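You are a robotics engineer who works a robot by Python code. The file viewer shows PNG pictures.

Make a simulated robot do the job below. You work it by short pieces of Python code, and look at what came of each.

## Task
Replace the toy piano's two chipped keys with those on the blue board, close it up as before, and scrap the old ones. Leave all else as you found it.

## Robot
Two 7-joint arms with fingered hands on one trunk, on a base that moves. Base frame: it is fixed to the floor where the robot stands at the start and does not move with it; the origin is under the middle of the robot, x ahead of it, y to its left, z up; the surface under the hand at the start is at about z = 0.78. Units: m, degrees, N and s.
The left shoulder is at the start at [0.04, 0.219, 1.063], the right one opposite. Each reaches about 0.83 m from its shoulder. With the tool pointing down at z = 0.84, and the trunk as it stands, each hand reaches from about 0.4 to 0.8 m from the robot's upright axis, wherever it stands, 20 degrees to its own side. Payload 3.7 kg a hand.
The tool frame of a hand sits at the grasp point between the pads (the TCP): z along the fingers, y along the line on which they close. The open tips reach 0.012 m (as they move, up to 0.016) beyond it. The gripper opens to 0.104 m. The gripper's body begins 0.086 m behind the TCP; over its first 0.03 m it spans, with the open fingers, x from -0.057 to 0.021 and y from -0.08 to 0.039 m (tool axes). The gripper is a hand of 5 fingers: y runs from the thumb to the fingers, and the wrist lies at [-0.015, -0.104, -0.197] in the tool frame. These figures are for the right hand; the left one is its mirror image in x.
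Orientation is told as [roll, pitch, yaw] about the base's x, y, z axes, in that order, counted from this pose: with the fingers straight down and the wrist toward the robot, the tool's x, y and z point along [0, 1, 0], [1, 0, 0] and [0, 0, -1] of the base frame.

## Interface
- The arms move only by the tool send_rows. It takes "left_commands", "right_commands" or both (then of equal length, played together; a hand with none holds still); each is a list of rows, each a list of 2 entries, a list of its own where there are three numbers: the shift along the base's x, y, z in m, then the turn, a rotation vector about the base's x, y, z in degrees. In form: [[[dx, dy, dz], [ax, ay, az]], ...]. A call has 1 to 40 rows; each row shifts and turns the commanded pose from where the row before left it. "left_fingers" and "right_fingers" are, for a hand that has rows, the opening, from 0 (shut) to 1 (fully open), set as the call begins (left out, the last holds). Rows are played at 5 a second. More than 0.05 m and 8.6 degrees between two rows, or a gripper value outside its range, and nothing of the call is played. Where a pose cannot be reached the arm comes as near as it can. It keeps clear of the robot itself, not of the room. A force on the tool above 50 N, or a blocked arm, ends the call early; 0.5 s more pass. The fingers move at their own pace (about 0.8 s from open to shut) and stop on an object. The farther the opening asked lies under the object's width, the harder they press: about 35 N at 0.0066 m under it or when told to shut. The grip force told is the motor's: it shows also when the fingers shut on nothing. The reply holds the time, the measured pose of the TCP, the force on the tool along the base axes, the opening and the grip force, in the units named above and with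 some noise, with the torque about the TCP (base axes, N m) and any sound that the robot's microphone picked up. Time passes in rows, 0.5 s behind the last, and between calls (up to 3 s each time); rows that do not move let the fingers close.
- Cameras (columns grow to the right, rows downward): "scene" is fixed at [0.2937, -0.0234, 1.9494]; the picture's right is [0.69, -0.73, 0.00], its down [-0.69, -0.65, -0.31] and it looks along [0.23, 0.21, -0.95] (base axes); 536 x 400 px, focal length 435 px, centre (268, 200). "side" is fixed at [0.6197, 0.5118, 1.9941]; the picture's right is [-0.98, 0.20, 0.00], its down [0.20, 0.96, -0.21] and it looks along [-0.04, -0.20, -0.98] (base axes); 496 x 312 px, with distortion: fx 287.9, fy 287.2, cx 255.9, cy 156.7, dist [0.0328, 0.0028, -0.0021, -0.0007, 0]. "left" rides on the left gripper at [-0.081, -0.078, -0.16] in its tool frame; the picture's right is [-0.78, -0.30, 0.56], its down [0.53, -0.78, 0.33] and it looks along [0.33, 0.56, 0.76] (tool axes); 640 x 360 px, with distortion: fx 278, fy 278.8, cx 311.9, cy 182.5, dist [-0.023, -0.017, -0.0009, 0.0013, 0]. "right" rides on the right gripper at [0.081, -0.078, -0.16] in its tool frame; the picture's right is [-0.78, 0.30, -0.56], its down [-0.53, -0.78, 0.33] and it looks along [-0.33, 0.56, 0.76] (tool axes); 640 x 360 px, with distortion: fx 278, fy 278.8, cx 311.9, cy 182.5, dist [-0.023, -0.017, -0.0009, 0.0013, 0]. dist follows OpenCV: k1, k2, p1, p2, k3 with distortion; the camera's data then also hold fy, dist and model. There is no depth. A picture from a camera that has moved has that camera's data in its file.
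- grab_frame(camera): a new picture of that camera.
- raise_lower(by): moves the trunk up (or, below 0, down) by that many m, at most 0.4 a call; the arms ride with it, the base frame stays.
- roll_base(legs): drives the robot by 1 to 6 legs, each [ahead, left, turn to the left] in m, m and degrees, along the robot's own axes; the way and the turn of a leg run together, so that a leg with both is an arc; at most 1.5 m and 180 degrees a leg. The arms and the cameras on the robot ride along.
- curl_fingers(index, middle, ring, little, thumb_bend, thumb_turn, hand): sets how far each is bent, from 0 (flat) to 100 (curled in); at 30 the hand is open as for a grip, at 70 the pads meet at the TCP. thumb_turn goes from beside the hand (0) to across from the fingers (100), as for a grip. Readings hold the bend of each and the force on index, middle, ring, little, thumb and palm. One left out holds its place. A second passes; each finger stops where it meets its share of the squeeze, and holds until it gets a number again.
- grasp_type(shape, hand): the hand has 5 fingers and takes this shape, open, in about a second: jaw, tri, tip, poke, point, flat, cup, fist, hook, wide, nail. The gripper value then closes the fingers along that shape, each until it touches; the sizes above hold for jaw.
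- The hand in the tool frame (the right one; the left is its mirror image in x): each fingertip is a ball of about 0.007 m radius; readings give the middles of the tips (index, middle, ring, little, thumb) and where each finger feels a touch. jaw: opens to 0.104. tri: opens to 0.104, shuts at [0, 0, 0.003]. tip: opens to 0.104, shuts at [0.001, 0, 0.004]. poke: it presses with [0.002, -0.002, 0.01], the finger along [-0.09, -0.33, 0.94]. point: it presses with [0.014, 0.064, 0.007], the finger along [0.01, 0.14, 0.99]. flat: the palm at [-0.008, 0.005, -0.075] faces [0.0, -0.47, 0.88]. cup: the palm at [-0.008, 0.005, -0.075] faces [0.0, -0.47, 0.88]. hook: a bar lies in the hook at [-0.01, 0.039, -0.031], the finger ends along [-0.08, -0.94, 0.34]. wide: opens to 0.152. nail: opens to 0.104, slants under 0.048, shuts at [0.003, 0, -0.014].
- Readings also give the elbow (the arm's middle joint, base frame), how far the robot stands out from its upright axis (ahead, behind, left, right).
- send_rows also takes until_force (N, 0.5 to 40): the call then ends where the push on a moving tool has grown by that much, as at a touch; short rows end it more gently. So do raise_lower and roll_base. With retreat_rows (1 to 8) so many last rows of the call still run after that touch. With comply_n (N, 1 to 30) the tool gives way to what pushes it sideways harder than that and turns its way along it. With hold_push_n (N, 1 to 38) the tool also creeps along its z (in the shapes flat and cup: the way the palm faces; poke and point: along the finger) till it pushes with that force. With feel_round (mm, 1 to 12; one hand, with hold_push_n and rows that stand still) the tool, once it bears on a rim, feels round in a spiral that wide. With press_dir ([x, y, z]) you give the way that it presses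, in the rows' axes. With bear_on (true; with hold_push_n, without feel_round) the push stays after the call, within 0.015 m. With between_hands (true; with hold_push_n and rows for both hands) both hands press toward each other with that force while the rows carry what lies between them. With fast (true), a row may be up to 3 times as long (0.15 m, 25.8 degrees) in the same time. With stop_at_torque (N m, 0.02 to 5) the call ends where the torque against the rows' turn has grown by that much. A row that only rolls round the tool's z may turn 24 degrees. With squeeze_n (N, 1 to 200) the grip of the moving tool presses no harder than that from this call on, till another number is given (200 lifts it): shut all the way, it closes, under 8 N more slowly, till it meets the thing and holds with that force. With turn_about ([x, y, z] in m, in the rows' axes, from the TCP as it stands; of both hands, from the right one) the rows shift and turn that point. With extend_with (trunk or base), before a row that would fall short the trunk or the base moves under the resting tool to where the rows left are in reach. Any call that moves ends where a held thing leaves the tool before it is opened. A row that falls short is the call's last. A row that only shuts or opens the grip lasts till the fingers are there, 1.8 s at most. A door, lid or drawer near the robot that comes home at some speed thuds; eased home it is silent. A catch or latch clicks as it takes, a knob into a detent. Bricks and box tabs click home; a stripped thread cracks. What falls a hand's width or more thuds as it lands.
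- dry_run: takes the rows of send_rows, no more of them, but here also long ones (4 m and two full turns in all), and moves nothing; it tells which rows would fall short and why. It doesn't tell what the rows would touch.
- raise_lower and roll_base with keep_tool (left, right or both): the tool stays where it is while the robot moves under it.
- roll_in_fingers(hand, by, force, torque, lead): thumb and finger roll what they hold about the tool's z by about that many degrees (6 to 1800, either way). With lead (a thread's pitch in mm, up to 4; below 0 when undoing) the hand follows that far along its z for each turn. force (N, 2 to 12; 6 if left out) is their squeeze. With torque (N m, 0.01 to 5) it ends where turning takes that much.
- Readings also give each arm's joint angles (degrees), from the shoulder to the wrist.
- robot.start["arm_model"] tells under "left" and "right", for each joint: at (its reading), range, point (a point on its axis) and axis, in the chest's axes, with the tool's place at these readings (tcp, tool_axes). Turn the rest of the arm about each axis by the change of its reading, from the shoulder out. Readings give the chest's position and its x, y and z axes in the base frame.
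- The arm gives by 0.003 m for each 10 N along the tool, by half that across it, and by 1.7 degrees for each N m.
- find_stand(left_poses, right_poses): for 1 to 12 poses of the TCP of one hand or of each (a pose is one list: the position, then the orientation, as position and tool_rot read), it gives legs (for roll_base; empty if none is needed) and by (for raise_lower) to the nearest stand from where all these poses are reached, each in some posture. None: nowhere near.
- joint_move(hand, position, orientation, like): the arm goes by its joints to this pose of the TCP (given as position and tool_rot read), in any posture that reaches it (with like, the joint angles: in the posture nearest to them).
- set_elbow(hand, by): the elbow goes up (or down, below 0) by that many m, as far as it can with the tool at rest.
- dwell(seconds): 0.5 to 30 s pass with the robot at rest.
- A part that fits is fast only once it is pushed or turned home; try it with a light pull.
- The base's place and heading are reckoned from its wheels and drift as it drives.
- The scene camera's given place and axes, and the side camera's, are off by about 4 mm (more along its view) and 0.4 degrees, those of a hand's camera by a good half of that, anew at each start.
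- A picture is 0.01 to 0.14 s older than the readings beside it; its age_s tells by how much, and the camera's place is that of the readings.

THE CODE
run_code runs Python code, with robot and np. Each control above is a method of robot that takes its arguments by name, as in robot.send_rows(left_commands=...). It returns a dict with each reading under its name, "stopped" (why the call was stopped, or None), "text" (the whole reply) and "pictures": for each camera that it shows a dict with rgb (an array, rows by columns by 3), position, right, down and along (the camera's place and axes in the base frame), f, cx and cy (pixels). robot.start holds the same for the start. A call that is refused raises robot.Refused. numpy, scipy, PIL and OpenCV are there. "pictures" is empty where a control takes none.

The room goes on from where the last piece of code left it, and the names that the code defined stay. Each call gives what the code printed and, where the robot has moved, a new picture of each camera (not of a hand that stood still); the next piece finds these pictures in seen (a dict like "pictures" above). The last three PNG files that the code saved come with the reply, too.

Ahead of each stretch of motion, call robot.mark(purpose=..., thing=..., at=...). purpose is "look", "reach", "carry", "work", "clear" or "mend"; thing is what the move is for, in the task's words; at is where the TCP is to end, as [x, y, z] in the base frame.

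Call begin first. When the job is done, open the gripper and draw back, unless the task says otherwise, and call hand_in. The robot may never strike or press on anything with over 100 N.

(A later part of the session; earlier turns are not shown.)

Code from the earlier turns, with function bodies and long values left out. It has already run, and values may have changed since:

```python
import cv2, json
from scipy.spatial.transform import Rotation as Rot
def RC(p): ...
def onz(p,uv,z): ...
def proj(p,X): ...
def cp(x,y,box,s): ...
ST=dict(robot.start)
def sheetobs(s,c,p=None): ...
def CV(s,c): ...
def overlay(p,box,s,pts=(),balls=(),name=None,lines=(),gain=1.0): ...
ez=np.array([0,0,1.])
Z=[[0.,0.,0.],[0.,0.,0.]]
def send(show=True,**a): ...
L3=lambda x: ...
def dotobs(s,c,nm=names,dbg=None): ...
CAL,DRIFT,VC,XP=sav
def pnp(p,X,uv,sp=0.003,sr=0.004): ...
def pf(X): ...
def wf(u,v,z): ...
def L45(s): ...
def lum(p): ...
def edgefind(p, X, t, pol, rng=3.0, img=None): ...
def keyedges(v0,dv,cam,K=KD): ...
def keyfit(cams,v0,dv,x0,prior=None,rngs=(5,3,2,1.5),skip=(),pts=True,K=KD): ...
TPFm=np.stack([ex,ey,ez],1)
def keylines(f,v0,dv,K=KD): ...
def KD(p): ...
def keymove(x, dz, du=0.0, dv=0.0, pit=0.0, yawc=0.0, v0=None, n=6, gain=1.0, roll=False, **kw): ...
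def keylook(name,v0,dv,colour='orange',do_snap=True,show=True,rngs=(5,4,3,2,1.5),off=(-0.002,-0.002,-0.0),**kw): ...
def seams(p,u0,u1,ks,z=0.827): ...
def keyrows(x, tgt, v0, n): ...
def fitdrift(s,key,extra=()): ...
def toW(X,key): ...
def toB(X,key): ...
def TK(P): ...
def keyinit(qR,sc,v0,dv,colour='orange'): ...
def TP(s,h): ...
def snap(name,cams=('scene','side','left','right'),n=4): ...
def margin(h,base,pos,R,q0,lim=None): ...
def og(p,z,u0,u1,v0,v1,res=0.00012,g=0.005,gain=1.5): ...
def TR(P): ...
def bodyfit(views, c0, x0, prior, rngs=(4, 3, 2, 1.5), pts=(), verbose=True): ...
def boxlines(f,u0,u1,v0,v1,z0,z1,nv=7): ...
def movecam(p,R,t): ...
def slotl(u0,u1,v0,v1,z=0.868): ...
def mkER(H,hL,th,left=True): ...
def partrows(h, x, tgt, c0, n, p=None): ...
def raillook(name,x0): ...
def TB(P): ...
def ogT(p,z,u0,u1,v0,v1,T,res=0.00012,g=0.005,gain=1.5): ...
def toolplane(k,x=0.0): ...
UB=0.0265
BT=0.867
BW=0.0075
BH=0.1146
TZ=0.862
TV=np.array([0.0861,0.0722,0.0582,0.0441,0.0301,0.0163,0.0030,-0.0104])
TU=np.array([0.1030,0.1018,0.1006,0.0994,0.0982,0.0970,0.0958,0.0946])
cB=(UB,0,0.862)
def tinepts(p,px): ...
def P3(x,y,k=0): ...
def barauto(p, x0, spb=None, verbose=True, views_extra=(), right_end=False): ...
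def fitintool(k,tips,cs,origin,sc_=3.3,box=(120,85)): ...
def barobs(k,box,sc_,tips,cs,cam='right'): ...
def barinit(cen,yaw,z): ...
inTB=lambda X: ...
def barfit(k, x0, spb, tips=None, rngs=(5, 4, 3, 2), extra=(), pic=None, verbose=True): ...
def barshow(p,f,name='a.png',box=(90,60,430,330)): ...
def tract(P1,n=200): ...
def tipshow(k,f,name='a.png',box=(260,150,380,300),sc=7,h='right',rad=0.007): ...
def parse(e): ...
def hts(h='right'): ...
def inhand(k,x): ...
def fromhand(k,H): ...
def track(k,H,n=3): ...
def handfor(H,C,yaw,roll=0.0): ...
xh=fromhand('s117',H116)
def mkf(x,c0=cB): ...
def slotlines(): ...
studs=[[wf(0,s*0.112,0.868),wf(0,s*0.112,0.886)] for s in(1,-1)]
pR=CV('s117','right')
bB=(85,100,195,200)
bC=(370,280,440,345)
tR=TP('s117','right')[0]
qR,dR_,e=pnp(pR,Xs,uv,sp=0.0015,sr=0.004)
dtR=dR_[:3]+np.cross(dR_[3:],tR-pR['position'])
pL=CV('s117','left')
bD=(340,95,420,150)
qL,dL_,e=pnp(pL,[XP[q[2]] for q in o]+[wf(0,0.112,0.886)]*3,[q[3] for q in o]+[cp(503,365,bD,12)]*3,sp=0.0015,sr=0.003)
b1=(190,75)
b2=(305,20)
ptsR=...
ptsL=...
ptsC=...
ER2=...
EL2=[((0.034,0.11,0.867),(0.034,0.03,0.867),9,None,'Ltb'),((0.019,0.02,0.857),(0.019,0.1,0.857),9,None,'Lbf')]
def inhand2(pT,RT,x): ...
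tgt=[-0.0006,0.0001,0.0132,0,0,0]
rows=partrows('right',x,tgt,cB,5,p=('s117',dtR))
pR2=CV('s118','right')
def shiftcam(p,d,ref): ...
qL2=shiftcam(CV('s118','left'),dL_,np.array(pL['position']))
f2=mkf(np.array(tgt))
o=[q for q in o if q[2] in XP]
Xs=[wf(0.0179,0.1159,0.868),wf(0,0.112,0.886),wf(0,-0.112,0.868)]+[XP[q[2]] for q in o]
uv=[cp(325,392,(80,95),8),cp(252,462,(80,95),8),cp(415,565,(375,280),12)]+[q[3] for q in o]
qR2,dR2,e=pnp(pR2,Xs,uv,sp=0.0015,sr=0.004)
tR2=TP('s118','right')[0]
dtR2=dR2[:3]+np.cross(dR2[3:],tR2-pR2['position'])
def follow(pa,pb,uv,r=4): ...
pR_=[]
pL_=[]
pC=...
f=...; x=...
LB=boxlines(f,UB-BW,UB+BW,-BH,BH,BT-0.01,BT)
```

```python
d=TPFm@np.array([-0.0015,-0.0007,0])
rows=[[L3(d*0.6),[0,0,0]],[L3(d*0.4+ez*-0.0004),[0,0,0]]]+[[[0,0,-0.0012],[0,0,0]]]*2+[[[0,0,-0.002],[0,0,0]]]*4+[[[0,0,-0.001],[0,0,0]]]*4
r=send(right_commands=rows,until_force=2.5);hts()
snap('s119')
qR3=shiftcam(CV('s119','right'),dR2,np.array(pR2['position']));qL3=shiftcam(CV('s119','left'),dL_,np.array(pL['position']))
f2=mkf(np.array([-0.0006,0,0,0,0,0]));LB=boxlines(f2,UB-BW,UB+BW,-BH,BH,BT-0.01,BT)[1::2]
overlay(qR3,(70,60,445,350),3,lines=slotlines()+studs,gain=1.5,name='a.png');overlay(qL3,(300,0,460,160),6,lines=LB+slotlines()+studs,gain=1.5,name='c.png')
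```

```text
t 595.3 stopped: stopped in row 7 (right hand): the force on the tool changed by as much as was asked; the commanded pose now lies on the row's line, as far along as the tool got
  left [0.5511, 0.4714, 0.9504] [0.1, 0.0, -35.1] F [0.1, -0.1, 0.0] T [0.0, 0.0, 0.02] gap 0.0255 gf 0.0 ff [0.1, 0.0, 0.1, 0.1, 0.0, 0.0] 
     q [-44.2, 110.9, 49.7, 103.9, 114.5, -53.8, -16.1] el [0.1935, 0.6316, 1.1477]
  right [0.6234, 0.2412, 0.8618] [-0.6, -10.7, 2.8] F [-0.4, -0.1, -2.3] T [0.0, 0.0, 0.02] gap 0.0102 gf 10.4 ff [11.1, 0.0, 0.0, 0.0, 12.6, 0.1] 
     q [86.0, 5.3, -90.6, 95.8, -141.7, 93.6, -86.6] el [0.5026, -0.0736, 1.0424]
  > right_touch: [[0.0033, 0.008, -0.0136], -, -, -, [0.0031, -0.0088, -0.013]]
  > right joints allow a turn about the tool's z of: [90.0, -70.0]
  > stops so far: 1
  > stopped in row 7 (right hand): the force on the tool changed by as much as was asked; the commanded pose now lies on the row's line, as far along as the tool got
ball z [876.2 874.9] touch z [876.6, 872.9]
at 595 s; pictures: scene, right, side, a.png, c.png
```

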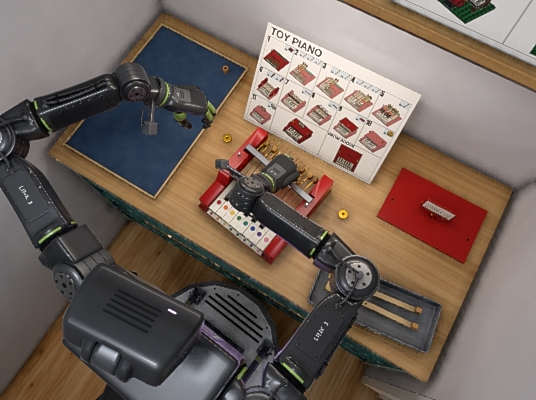

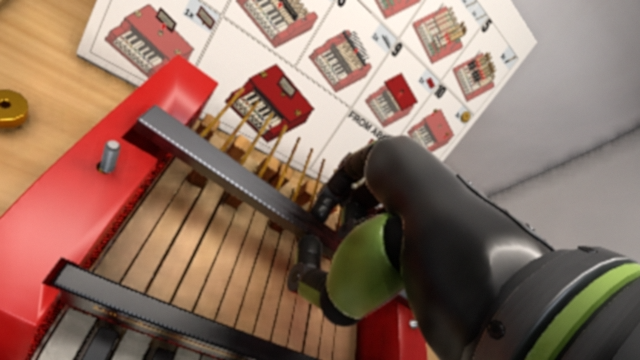

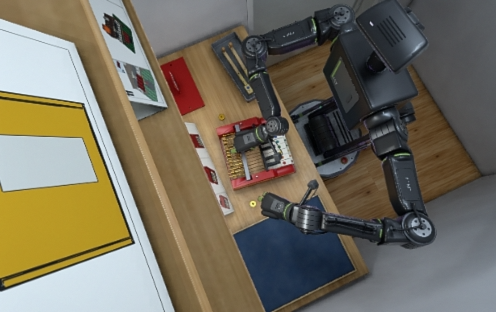

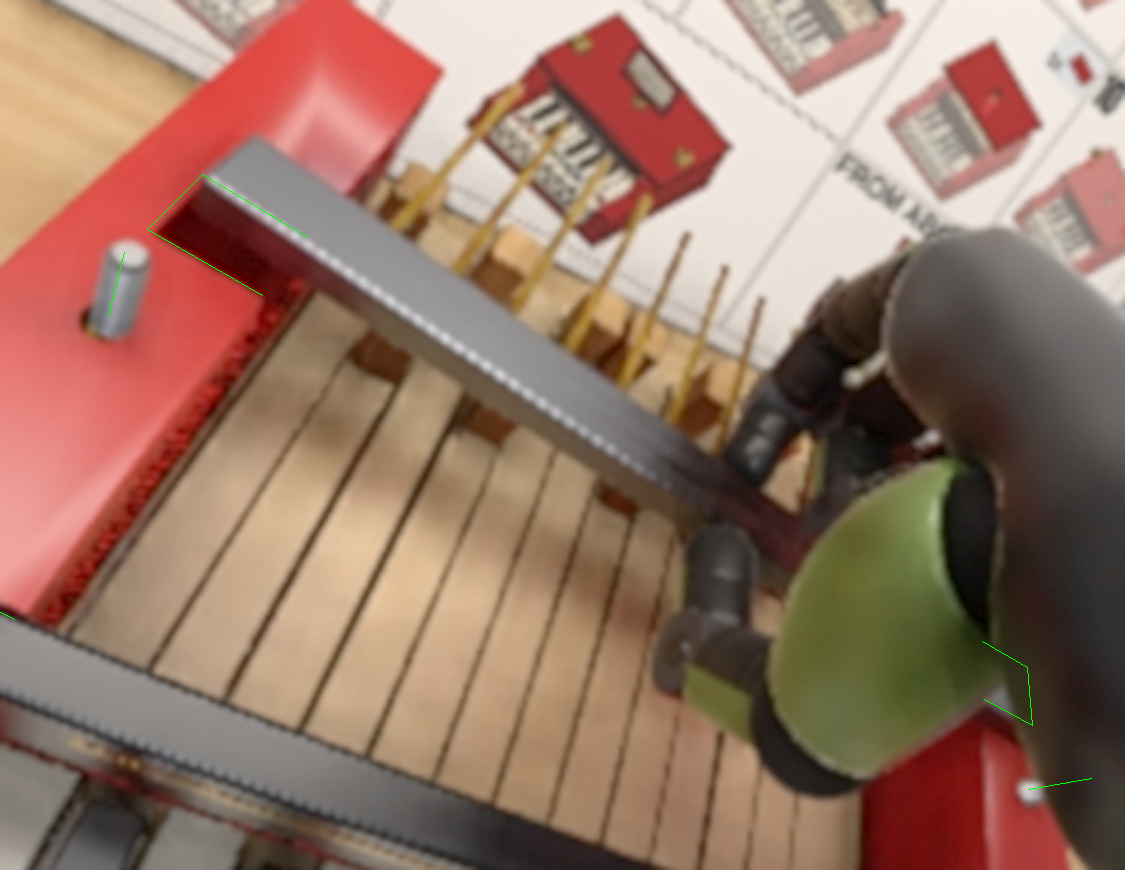

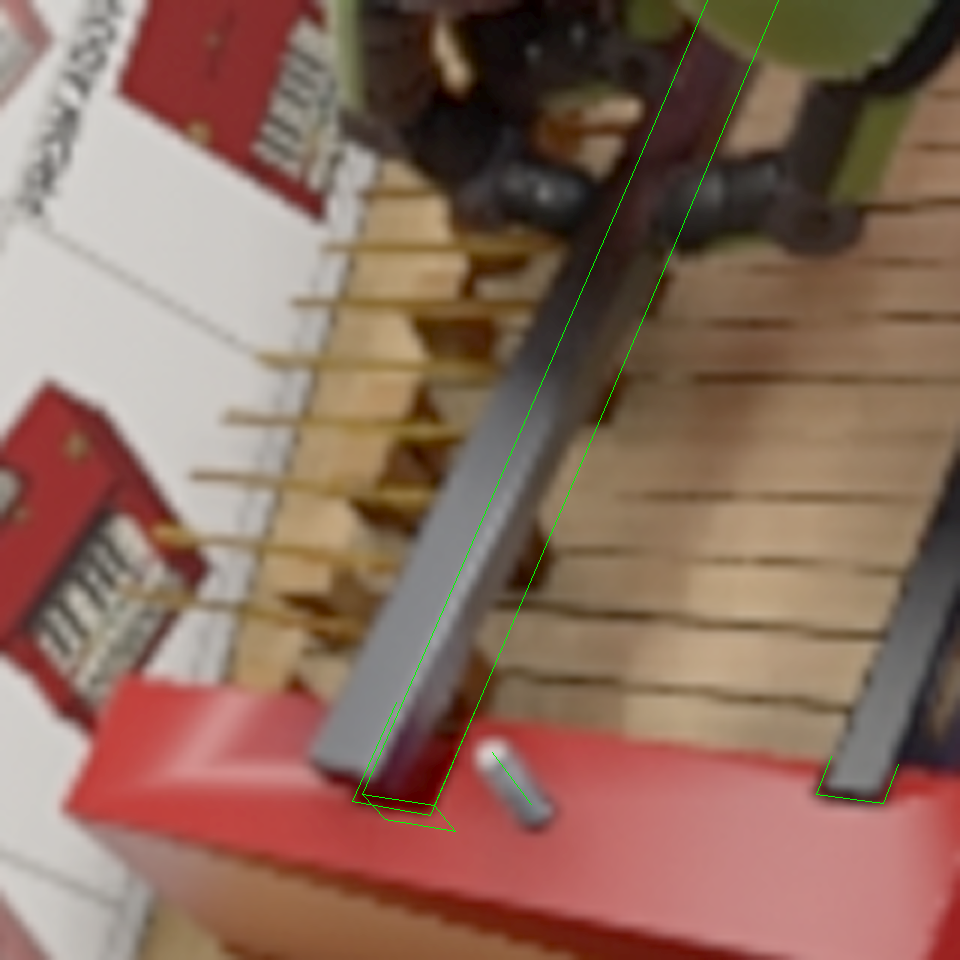

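```python
overlay(qR3,(90,85,200,185),8,lines=slotlines()+studs,gain=1.5,name='a.png');overlay(qR3,(375,270,445,340),12,lines=slotlines()+studs,gain=2.0,name='b.png');overlay(qR3,(200,75,340,200),7,gain=1.2,name='c.png')
```

```text
at 595 s; pictures: a.png, b.png, c.png
```

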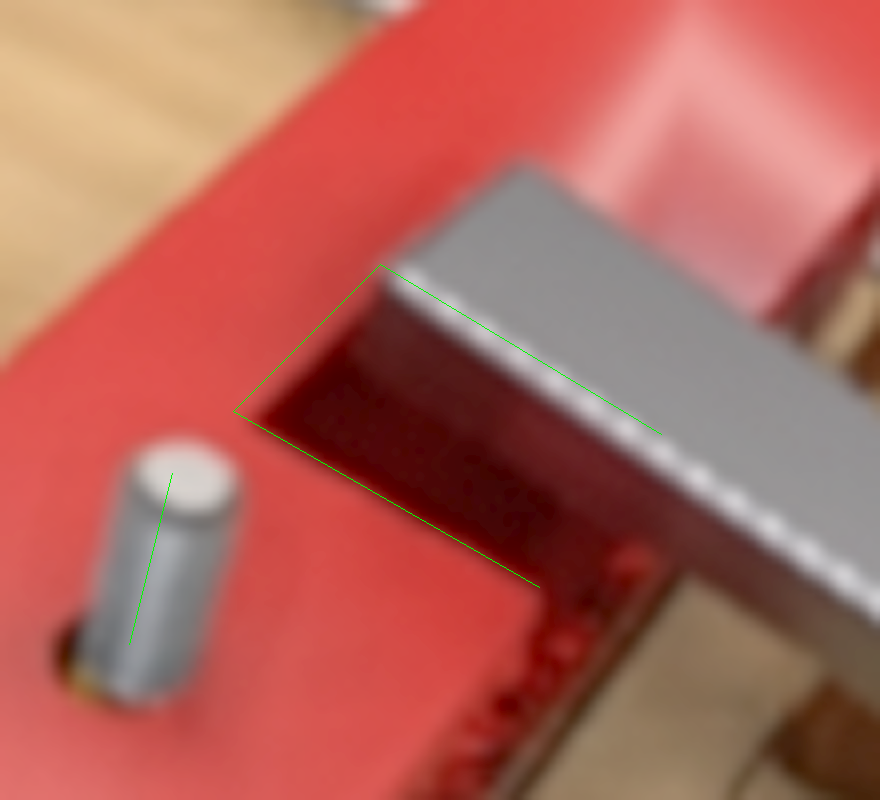

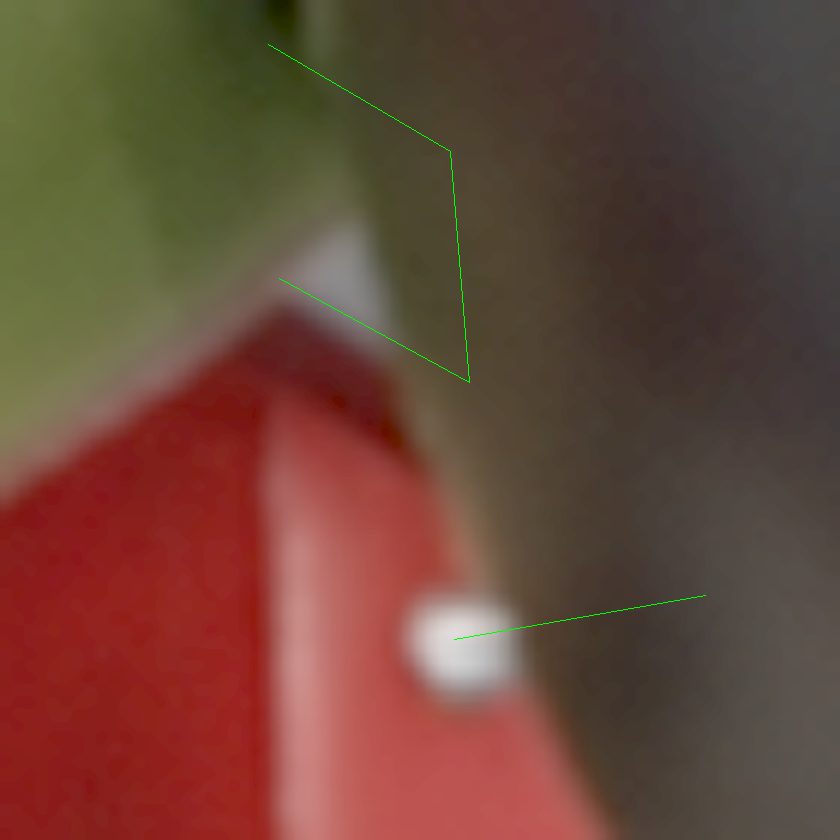

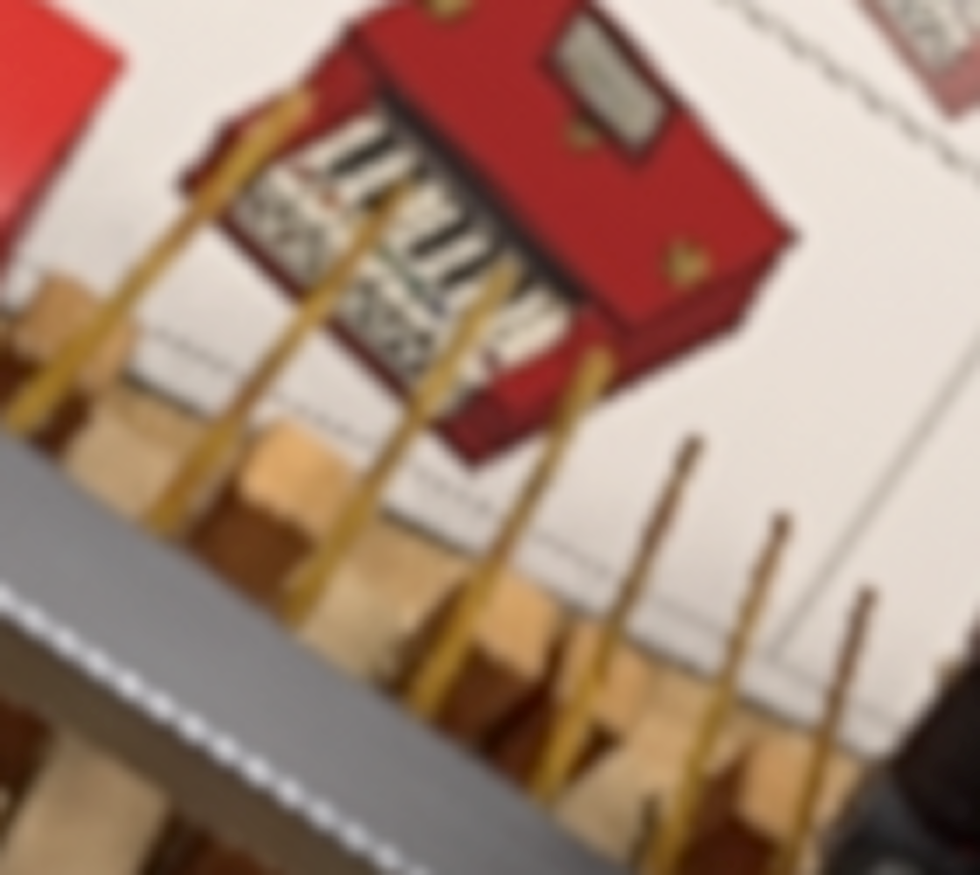

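```python
pR3=CV('s119','right');o=sheetobs('s119','right',pR3);o=[q for q in o if q[2] in XP]
Xs=[wf(0.0179,0.1159,0.868),wf(0,0.112,0.886),wf(0,-0.112,0.868)]+[XP[q[2]] for q in o]
uv=[cp(252,418,(90,85),8),cp(186,478,(90,85),8),cp(462,648,(375,270),12)]+[q[3] for q in o]
qR3,dR3,e=pnp(pR3,Xs,uv,sp=0.0015,sr=0.004);tR3=TP('s119','right')[0];dtR3=dR3[:3]+np.cross(dR3[3:],tR3-pR3['position'])
print((TPFm.T@dtR3*1e3).round(2),np.degrees(dR3[3:]).round(2),e,len(o))
pR_=[(qR3,(TU[i],TV[i],TZ),cp(*t_,(200,75),7),0.5) for i,t_ in enumerate([(310,88),(408,178),(510,262),(604,347),(698,434),(786,512),(870,588)])]
pL_=[(qL3,(TU[i],TV[i],TZ),cp(*t_,(300,0),6),0.6) for i,t_ in zip(range(2,7),[(191,474),(224,416),(257,358),(291,302),(323,247)])]
pC=[(qR3,(UB+BW,BH,BT),cp(522,155,(90,85),8),0.7),(qR3,(UB-BW,BH,BT),cp(385,277,(90,85),8),0.7),(qL3,(UB+BW,BH,BT),cp(308,755,(300,0),6),0.7)]
ER3=ER2+[((0.019,-0.09,0.867),(0.019,-0.096,0.867),3,(1,0,0),'tfR')]
x0=np.array([0,0,0.011,0,0,np.radians(-3)])
x,f=bodyfit([(qR3,ER3),(qL3,EL2)],cB,x0,(x0,np.array([0.004]*3+[0.015,0.04,0.04])),rngs=(5,4,3,2,2),pts=pR_+pL_+pC)
for s in (1,-1): print('end',(pf(f((UB,s*BH,BT-0.01)))*1e3).round(1))
LB=boxlines(f,UB-BW,UB+BW,-BH,BH,BT-0.01,BT)
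overlay(qR3,(375,270,445,340),12,lines=LB+slotlines(),gain=2.0,name='b.png');overlay(qR3,(90,85,200,185),8,lines=LB+slotlines(),gain=1.5,name='a.png')
pT,RT=TP('s119','right');pT=pT+dtR3;Rb_=Rot.from_rotvec(TPFm@x[3:]).as_matrix();inb=lambda X:pf(Rb_.T@(X-wf(*cB)-TPFm@x[:3])+wf(*cB))-[UB,0,BT]
print([(inb(pT+RT@np.array(ST['right_fingertips'][i]))*1e3).round(1) for i in(0,4)],ST['right_fingertips'])
```

```text
[ 1.04  1.13 -1.52] [-0.27 -0.34  0.03] 0.26803744176124394 2
{'tb': (3, -0.04, 0.23), 'tb2': (4, 0.38, 0.25), 'tf': (8, 0.67, 0.08), 'bf': (7, -0.8, 0.51), 'tfR': (3, 0.27, 0.13), 'Ltb': (7, 0.13, 0.38), 'Lbf': (9, -0.34, 0.49)} [[0.2, -0.4], [0.6, -0.3], [0.1, 0.3], [0.4, 0.5], [0.2, -0.1], [0.2, 0.1], [-0.1, -0.1], [-1.2, -0.1], [-0.9, -0.0], [-0.7, 0.2], [-0.7, 0.3], [-0.6, 0.6], [0.4, 0.2], [-0.3, -0.0], [-0.6, 0.7]]
shift mm [ 0.01 -0.17  8.15] roll,pitch,yaw [ 0.13 -1.51 -4.09]  sd [0.37 0.29 0.46] [0.34 0.24 0.26]
end [ 34.8 114.1 865.5]
end [  18.5 -114.5  864.8]
[array([12.5, -3.9, -0.9]), array([-13.2,  -4.5,  -1.5])] [[0.0031, 0.0116, -0.0125], [-0.0088, -0.0035, -0.0582], [-0.0252, -0.0045, -0.0658], [-0.0368, -0.0056, -0.0708], [0.0033, -0.0139, -0.016]]
at 595 s; pictures: b.png, a.png
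```

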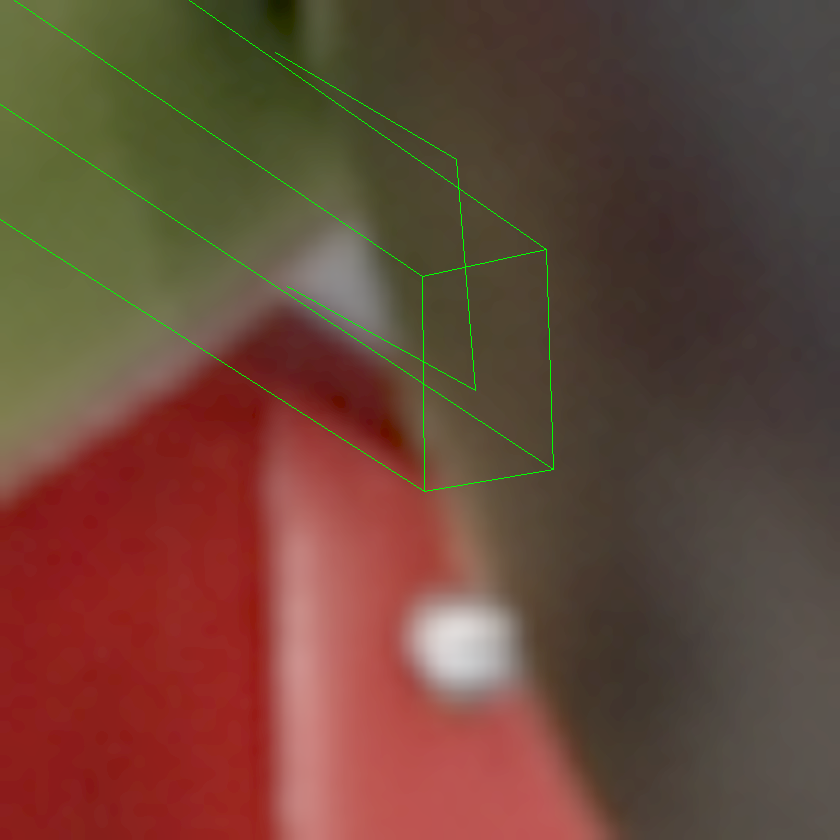

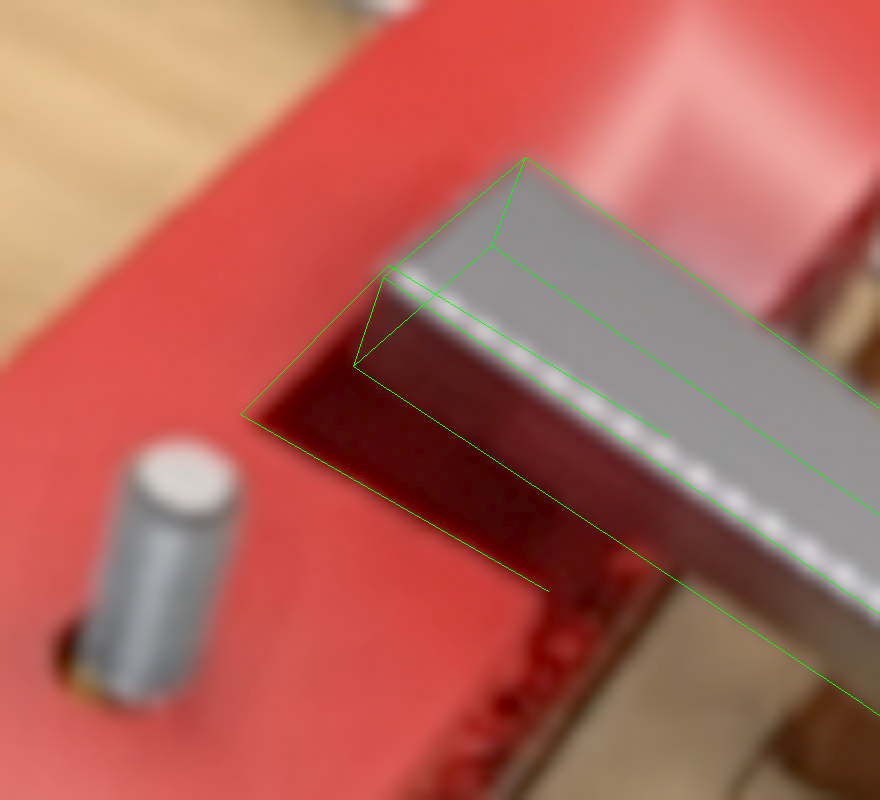

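```python
cb=np.array(cB,float)
def scl(X,s): return tuple(cb+(np.array(X,float)-cb)*[s,s,1])
def fit_s(s,views,pts,x0,pr,verbose=True,rngs=(3,2,2)):
    V=[(q,[(scl(A,s),scl(B,s),n,pol,t) for A,B,n,pol,t in E]) for q,E in views]
    P=[(q,scl(X,s),uv,sg) for q,X,uv,sg in pts]
    return bodyfit(V,cB,x0,(x0,pr),rngs=rngs,pts=P,verbose=verbose)
x119=x.copy()
for s in (1,0.992,0.985,0.978):
    print(s);x_,f_=fit_s(s,[(qR3,ER3),(qL3,EL2)],pR_+pL_+pC,x119,np.array([0.004]*3+[0.015,0.04,0.04]))
    print('   ends',[(pf(f_(scl((UB,sg*BH,BT-0.01),s)))*1e3).round(1) for sg in (1,-1)])
print('slot corners seen',[(pf(onz(qR3,cp(*t,(90,85),8),0.868))*1e3).round(1) for t in ((252,418),(540,597))])
print('bar bottom edge if at 868: right',(pf(onz(qR3,cp(350,425,(375,270),12),0.868))*1e3).round(1),'left',(pf(onz(qR3,cp(690,570,(90,85),8),0.868))*1e3).round(1),(pf(onz(qR3,cp(830,658,(90,85),8),0.868))*1e3).round(1))
```

```text
1
{'tb': (3, -0.04, 0.23), 'tb2': (4, 0.39, 0.25), 'tf': (8, 0.66, 0.08), 'bf': (7, -0.8, 0.51), 'tfR': (3, 0.26, 0.13), 'Ltb': (7, 0.14, 0.38), 'Lbf': (9, -0.33, 0.49)} [[0.2, -0.4], [0.6, -0.3], [0.1, 0.3], [0.4, 0.5], [0.2, -0.1], [0.2, 0.1], [-0.1, -0.1], [-1.2, -0.1], [-0.9, 0.0], [-0.7, 0.2], [-0.7, 0.3], [-0.6, 0.6], [0.4, 0.2], [-0.3, -0.0], [-0.7, 0.7]]
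shift mm [ 0.05 -0.17  8.09] roll,pitch,yaw [ 0.13 -1.54 -4.09]  sd [0.37 0.29 0.46] [0.34 0.24 0.26]
   ends [array([ 34.9, 114.1, 865.5]), array([  18.5, -114.5,  864.7])]
0.992
{'tb': (3, -0.06, 0.21), 'tb2': (4, 0.39, 0.27), 'tf': (8, 0.72, 0.07), 'bf': (8, -0.77, 0.49), 'tfR': (3, 0.28, 0.11), 'Ltb': (7, 0.16, 0.38), 'Lbf': (9, -0.29, 0.51)} [[0.2, -0.3], [0.6, -0.3], [0.0, 0.3], [0.3, 0.4], [0.1, -0.2], [0.1, -0.1], [-0.2, -0.3], [-1.0, -0.3], [-0.7, -0.1], [-0.5, 0.1], [-0.6, 0.2], [-0.5, 0.5], [0.5, 0.3], [-0.2, -0.0], [-0.6, 0.6]]
shift mm [-0.32  0.67  8.67] roll,pitch,yaw [-0.12 -1.75 -4.27]  sd [0.36 0.29 0.45] [0.33 0.23 0.26]
   ends [array([ 34.8, 114. , 865.6]), array([  17.9, -112.7,  865.8])]
0.985
{'tb': (3, -0.09, 0.19), 'tb2': (4, 0.41, 0.29), 'tf': (8, 0.73, 0.08), 'bf': (8, -0.73, 0.49), 'tfR': (3, 0.25, 0.09), 'Ltb': (7, 0.18, 0.38), 'Lbf': (9, -0.27, 0.53)} [[0.3, -0.2], [0.6, -0.3], [0.0, 0.3], [0.3, 0.3], [-0.0, -0.3], [-0.0, -0.2], [-0.2, -0.5], [-0.8, -0.5], [-0.6, -0.3], [-0.4, 0.0], [-0.4, 0.1], [-0.3, 0.4], [0.5, 0.4], [-0.1, -0.0], [-0.5, 0.5]]
shift mm [-0.7   1.4   9.21] roll,pitch,yaw [-0.31 -1.93 -4.42]  sd [0.36 0.29 0.45] [0.33 0.23 0.25]
   ends [array([ 34.7, 113.9, 865.8]), array([  17.3, -111.2,  866.7])]
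0.978
{'tb': (3, -0.12, 0.17), 'tb2': (4, 0.42, 0.3), 'tf': (8, 0.74, 0.1), 'bf': (8, -0.69, 0.49), 'tfR': (3, 0.23, 0.09), 'Ltb': (7, 0.21, 0.39), 'Lbf': (9, -0.25, 0.55)} [[0.3, -0.1], [0.6, -0.2], [-0.0, 0.2], [0.2, 0.3], [-0.1, -0.4], [-0.1, -0.3], [-0.3, -0.6], [-0.6, -0.6], [-0.4, -0.4], [-0.2, -0.1], [-0.3, 0.0], [-0.2, 0.4], [0.6, 0.5], [-0.0, -0.0], [-0.4, 0.4]]
shift mm [-1.07  2.14  9.72] roll,pitch,yaw [-0.5  -2.13 -4.58]  sd [0.35 0.29 0.45] [0.33 0.23 0.25]
   ends [array([ 34.6, 113.8, 865.9]), array([  16.7, -109.6,  867.5])]
slot corners seen [array([ 17.9, 116.2, 868. ]), array([ 17. ,  96.6, 868. ])]
bar bottom edge if at 868: right [  10.7 -101.8  868. ] left [ 25.   90.3 868. ] [ 24.5  79.6 868. ]
at 595 s; pictures: none, as the robot has not moved
```

```python
x=x119.copy()
tgt=[-0.0003,0.0,x[2]+0.0018,0,np.radians(-0.5),np.radians(0.1)]
rows=[[[0,0,0.0010],[0,0,0]]]+partrows('right',x,[tgt[0],tgt[1],tgt[2]-0.001]+tgt[3:],cB,6,p=('s119',dtR3))
r=send(right_commands=rows+[Z]*2);hts()
snap('s120')
qR4=shiftcam(CV('s120','right'),dR3,np.array(pR3['position']));qL4=shiftcam(CV('s120','left'),dL_,np.array(pL['position']))
f2=mkf(np.array(tgt));LB=boxlines(f2,UB-BW,UB+BW,-BH,BH,BT-0.01,BT)
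overlay(qR4,(80,95,190,195),8,lines=LB[1::2]+slotlines()+studs,gain=1.5,name='a.png');overlay(qR4,(375,280,445,350),12,lines=slotlines()+studs,gain=2.0,name='b.png');overlay(qL4,(330,60,430,150),9,lines=LB[1::2]+slotlines()+studs,gain=1.5,name='c.png')
```

```text
move [0.1 0.4 0.8] [-0.15  1.01  4.19]
t 597.3 stopped: None
  left [0.5511, 0.4714, 0.9505] [0.1, 0.0, -35.1] F [0.5, 0.1, -0.7] T [0.0, 0.03, 0.01] gap 0.0255 gf 0.0 ff [0.1, 0.0, 0.0, 0.0, 0.0, 0.1] 
     q [-44.2, 110.8, 49.7, 104.0, 114.5, -53.8, -16.1] el [0.1935, 0.6316, 1.1477]
  right [0.6226, 0.2423, 0.8637] [-0.7, -9.9, 6.9] F [-0.4, 0.8, -3.0] T [-0.06, 0.0, -0.01] gap 0.0093 gf 10.8 ff [10.8, 0.0, 0.0, 0.0, 12.1, 0.0] 
     q [86.5, 7.1, -90.3, 97.0, -140.7, 90.5, -90.0] el [0.5039, -0.0815, 1.0414]
  > left_mean force: [-0.12, -0.06, 0.24]
  > right_mean force: [0.08, -0.1, -2.92]
  > right_touch: [[0.0031, 0.0077, -0.0132], -, -, -, [0.0038, -0.0098, -0.0135]]
  > right joints allow a turn about the tool's z of: [90.0, -60.0]
  > stops so far: 1
ball z [878. 877.] touch z [878.0, 875.3]
at 597 s; pictures: scene, right, side, a.png, b.png, c.png
```

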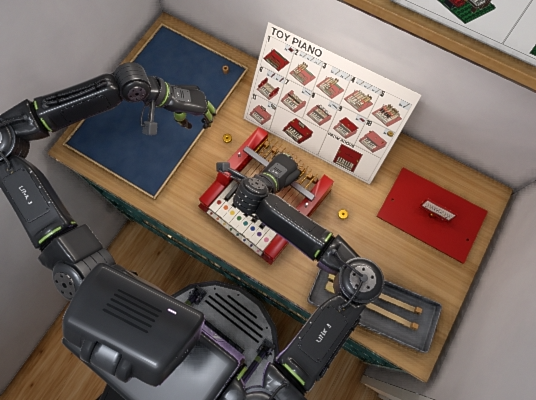

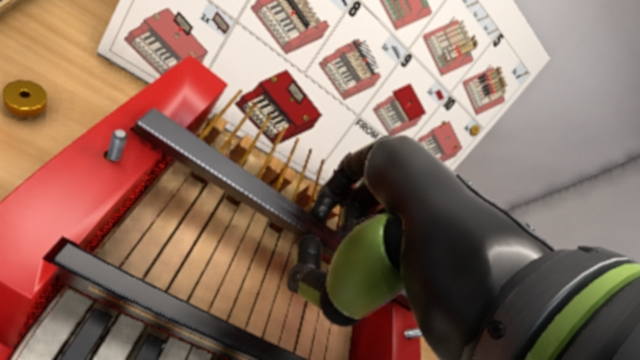

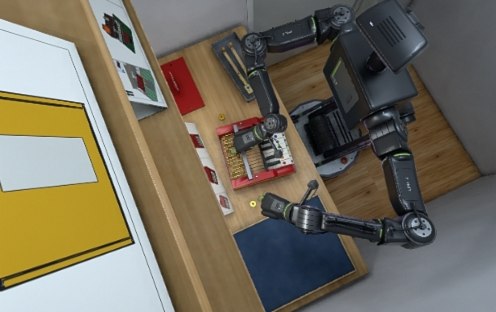

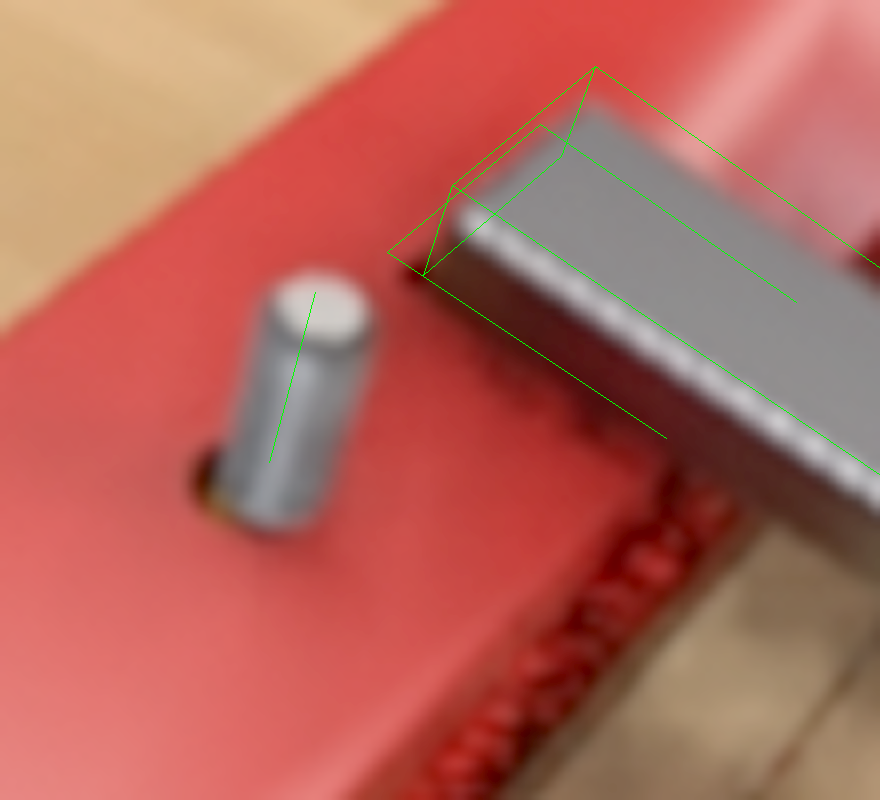

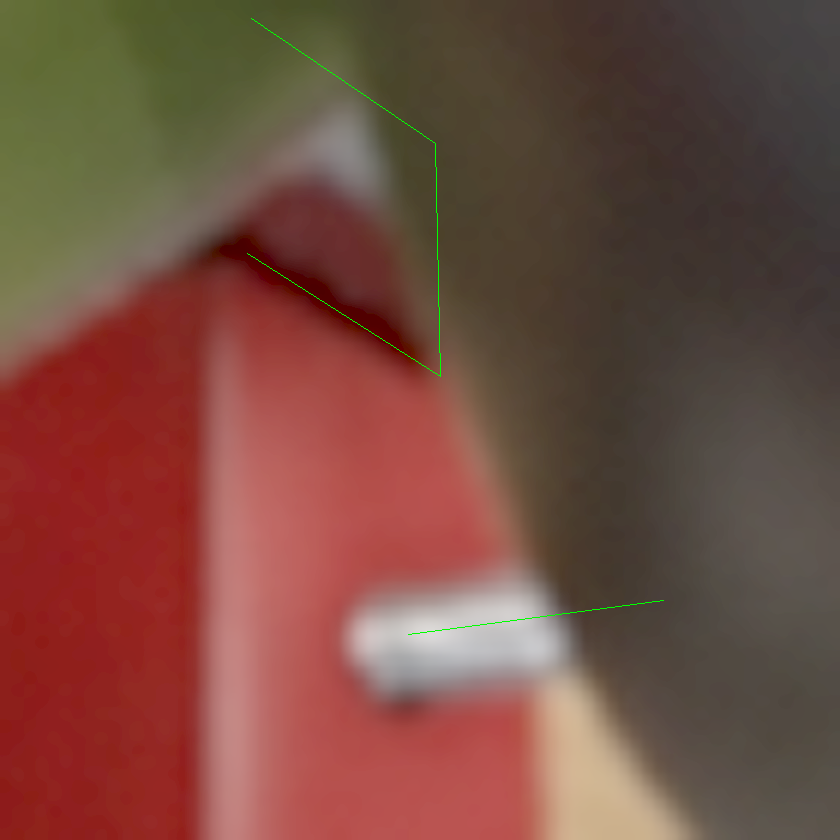

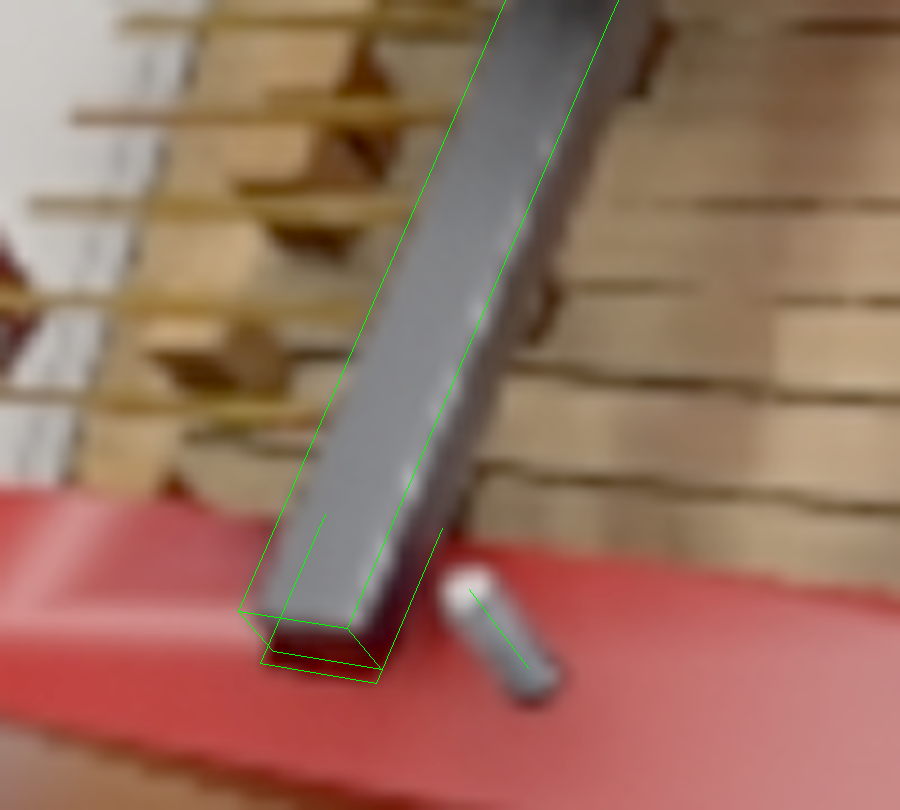

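```python
pR4=CV('s120','right');o=sheetobs('s120','right',pR4);o=[q for q in o if q[2] in XP]
Xs=[wf(0.0179,0.1159,0.868),wf(0,0.112,0.886),wf(0,-0.112,0.868)]+[XP[q[2]] for q in o]
uv=[cp(396,271,(80,95),8),cp(321,310,(80,95),8),cp(405,648,(375,280),12)]+[q[3] for q in o]
qR4,dR4,e=pnp(pR4,Xs,uv,sp=0.0015,sr=0.004);tR4=TP('s120','right')[0];dtR4=dR4[:3]+np.cross(dR4[3:],tR4-pR4['position'])
print((TPFm.T@dtR4*1e3).round(2),np.degrees(dR4[3:]).round(2),e,len(o))
pR4_=[]
for q in pR_:
    b=follow(pR3,pR4,q[2],3)
    if b[0]>0.93 and abs(b[1])<3 and abs(b[2])<3: pR4_.append((qR4,q[1],q[2]+b[1:],0.5))
    print(np.round(b,2),end=' ')
pL4=[(qL4,(TU[i],TV[i],TZ),cp(*t_,(330,60),9),0.6) for i,t_ in zip(range(2,5),[(27,205),(72,116),(115,22)])]
pC4=[(qR4,(UB+BW,BH,BT),cp(594,98,(80,95),8),0.7),(qR4,(UB-BW,BH,BT),cp(452,217,(80,95),8),0.7),(qL4,(UB+BW,BH,BT),cp(252,617,(330,60),9),0.7)]
x0=np.array(tgt,float);print()
x,f=bodyfit([(qR4,ER2),(qL4,EL2)],cB,x0,(x0,np.array([0.003]*3+[0.008,0.03,0.03])),rngs=(5,4,3,2,2),pts=pR4_+pL4+pC4+[(qR4,(UB-BW,-0.099,BT),cp(335,180,(375,280),12),np.array([2,1.0]))])
for s in (1,-1): print('end',(pf(f((UB,s*BH,BT-0.01)))*1e3).round(1))
for z_ in (0.868,0.870): print(z_,'bottom edge: right',(pf(onz(qR4,cp(330,292,(375,280),12),z_))*1e3).round(1),'left',(pf(onz(qR4,cp(765,520,(80,95),8),z_))*1e3).round(1),(pf(onz(qR4,cp(875,598,(80,95),8),z_))*1e3).round(1))
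print('right slot front edge',(pf(onz(qR4,cp(330,318,(375,280),12),0.868))*1e3).round(1))
LB=boxlines(f,UB-BW,UB+BW,-BH,BH,BT-0.01,BT)
overlay(qR4,(375,280,445,350),12,lines=LB+slotlines(),gain=2.0,name='b.png')
```

```text
[ 1.45  1.64 -0.78] [-0.17 -0.31  0.13] 0.3571160549278163 2
[0.86 6.   6.  ] [ 0.94  4.5  -1.  ] [0.91 3.75 0.25] [ 0.9  -0.75 -3.75] [ 0.85 -1.75  2.5 ] [ 0.99 -1.25  0.5 ] [ 0.97 -0.75  0.75] 
{'tb': (1, -0.98, 0.0), 'tb2': (4, 0.19, 0.27), 'tf': (8, 0.43, 0.17), 'bf': (6, -0.87, 0.39), 'Ltb': (7, -0.28, 0.25), 'Lbf': (9, 0.18, 0.9)} [[0.3, -0.4], [-0.3, -1.1], [-1.1, 0.1], [-1.0, 0.1], [-0.8, 0.9], [-0.3, 0.8], [0.1, 1.5], [0.4, -1.4], [6.9, 3.1]]
shift mm [-0.21 -1.18 10.74] roll,pitch,yaw [-0.28 -0.35  1.21]  sd [0.43 0.31 0.63] [0.39 0.43 0.31]
end [ 23.9 113.4 867.2]
end [  28.7 -115.8  868.3]
0.868 bottom edge: right [  19.7 -104.6  868. ] left [ 17.5  88.9 868. ] [ 17.1  80.  868. ]
0.87 bottom edge: right [  18.2 -102.   870. ] left [ 16.1  88.6 870. ] [ 15.7  79.9 870. ]
right slot front edge [  17.9 -104.6  868. ]
at 597 s; pictures: b.png
```

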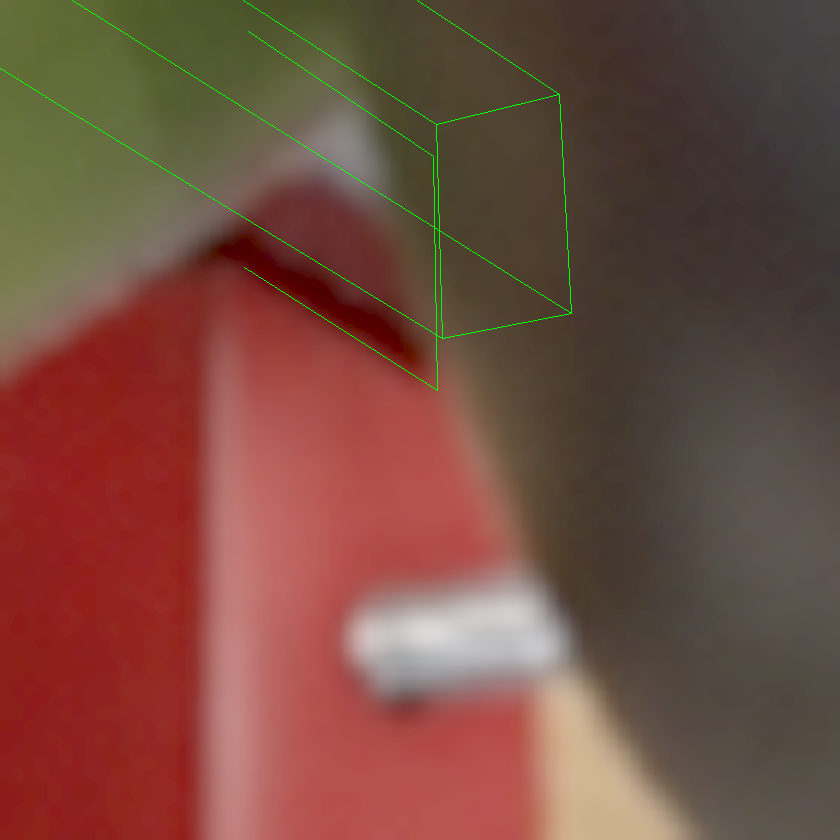

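```python
tg=x.copy();tg[0]+=0.00185;tg[1]+=0.001;tg[5]+=np.radians(-0.66)
rows=partrows('right',x,tg,cB,3,p=('s120',dtR4))+[Z]
r=send(right_commands=rows)
snap('s121')
qR5=shiftcam(CV('s121','right'),dR4,np.array(pR4['position']))
overlay(qR5,(80,95,190,195),8,lines=slotlines()+studs,gain=1.5,name='a.png');overlay(qR5,(375,280,445,350),12,lines=slotlines()+studs,gain=2.0,name='b.png')
```

```text
move [ 1.8  1.  -0. ] [ 0.   -0.   -0.66]
t 598.2 stopped: None
  left [0.5511, 0.4714, 0.9504] [0.1, 0.0, -35.1] F [0.1, 0.6, 0.1] T [-0.01, -0.01, 0.0] gap 0.0255 gf 0.0 ff [0.0, 0.0, 0.0, 0.1, 0.1, 0.0] 
     q [-44.2, 110.8, 49.7, 104.0, 114.5, -53.8, -16.1] el [0.1935, 0.6316, 1.1477]
  right [0.6242, 0.2433, 0.8635] [-0.3, -9.6, 6.2] F [-0.1, 1.0, -3.5] T [-0.02, -0.03, 0.01] gap 0.0085 gf 10.7 ff [10.5, 0.1, 0.0, 0.0, 11.6, 0.0] 
     q [86.4, 6.8, -90.1, 96.4, -140.4, 90.5, -89.8] el [0.5042, -0.0806, 1.0438]
  > right_touch: [[0.0043, 0.0084, -0.0134], -, -, -, [0.0055, -0.0083, -0.0127]]
  > right joints allow a turn about the tool's z of: [90.0, -60.0]
  > stops so far: 1
at 598 s; pictures: scene, side, a.png, b.png
```

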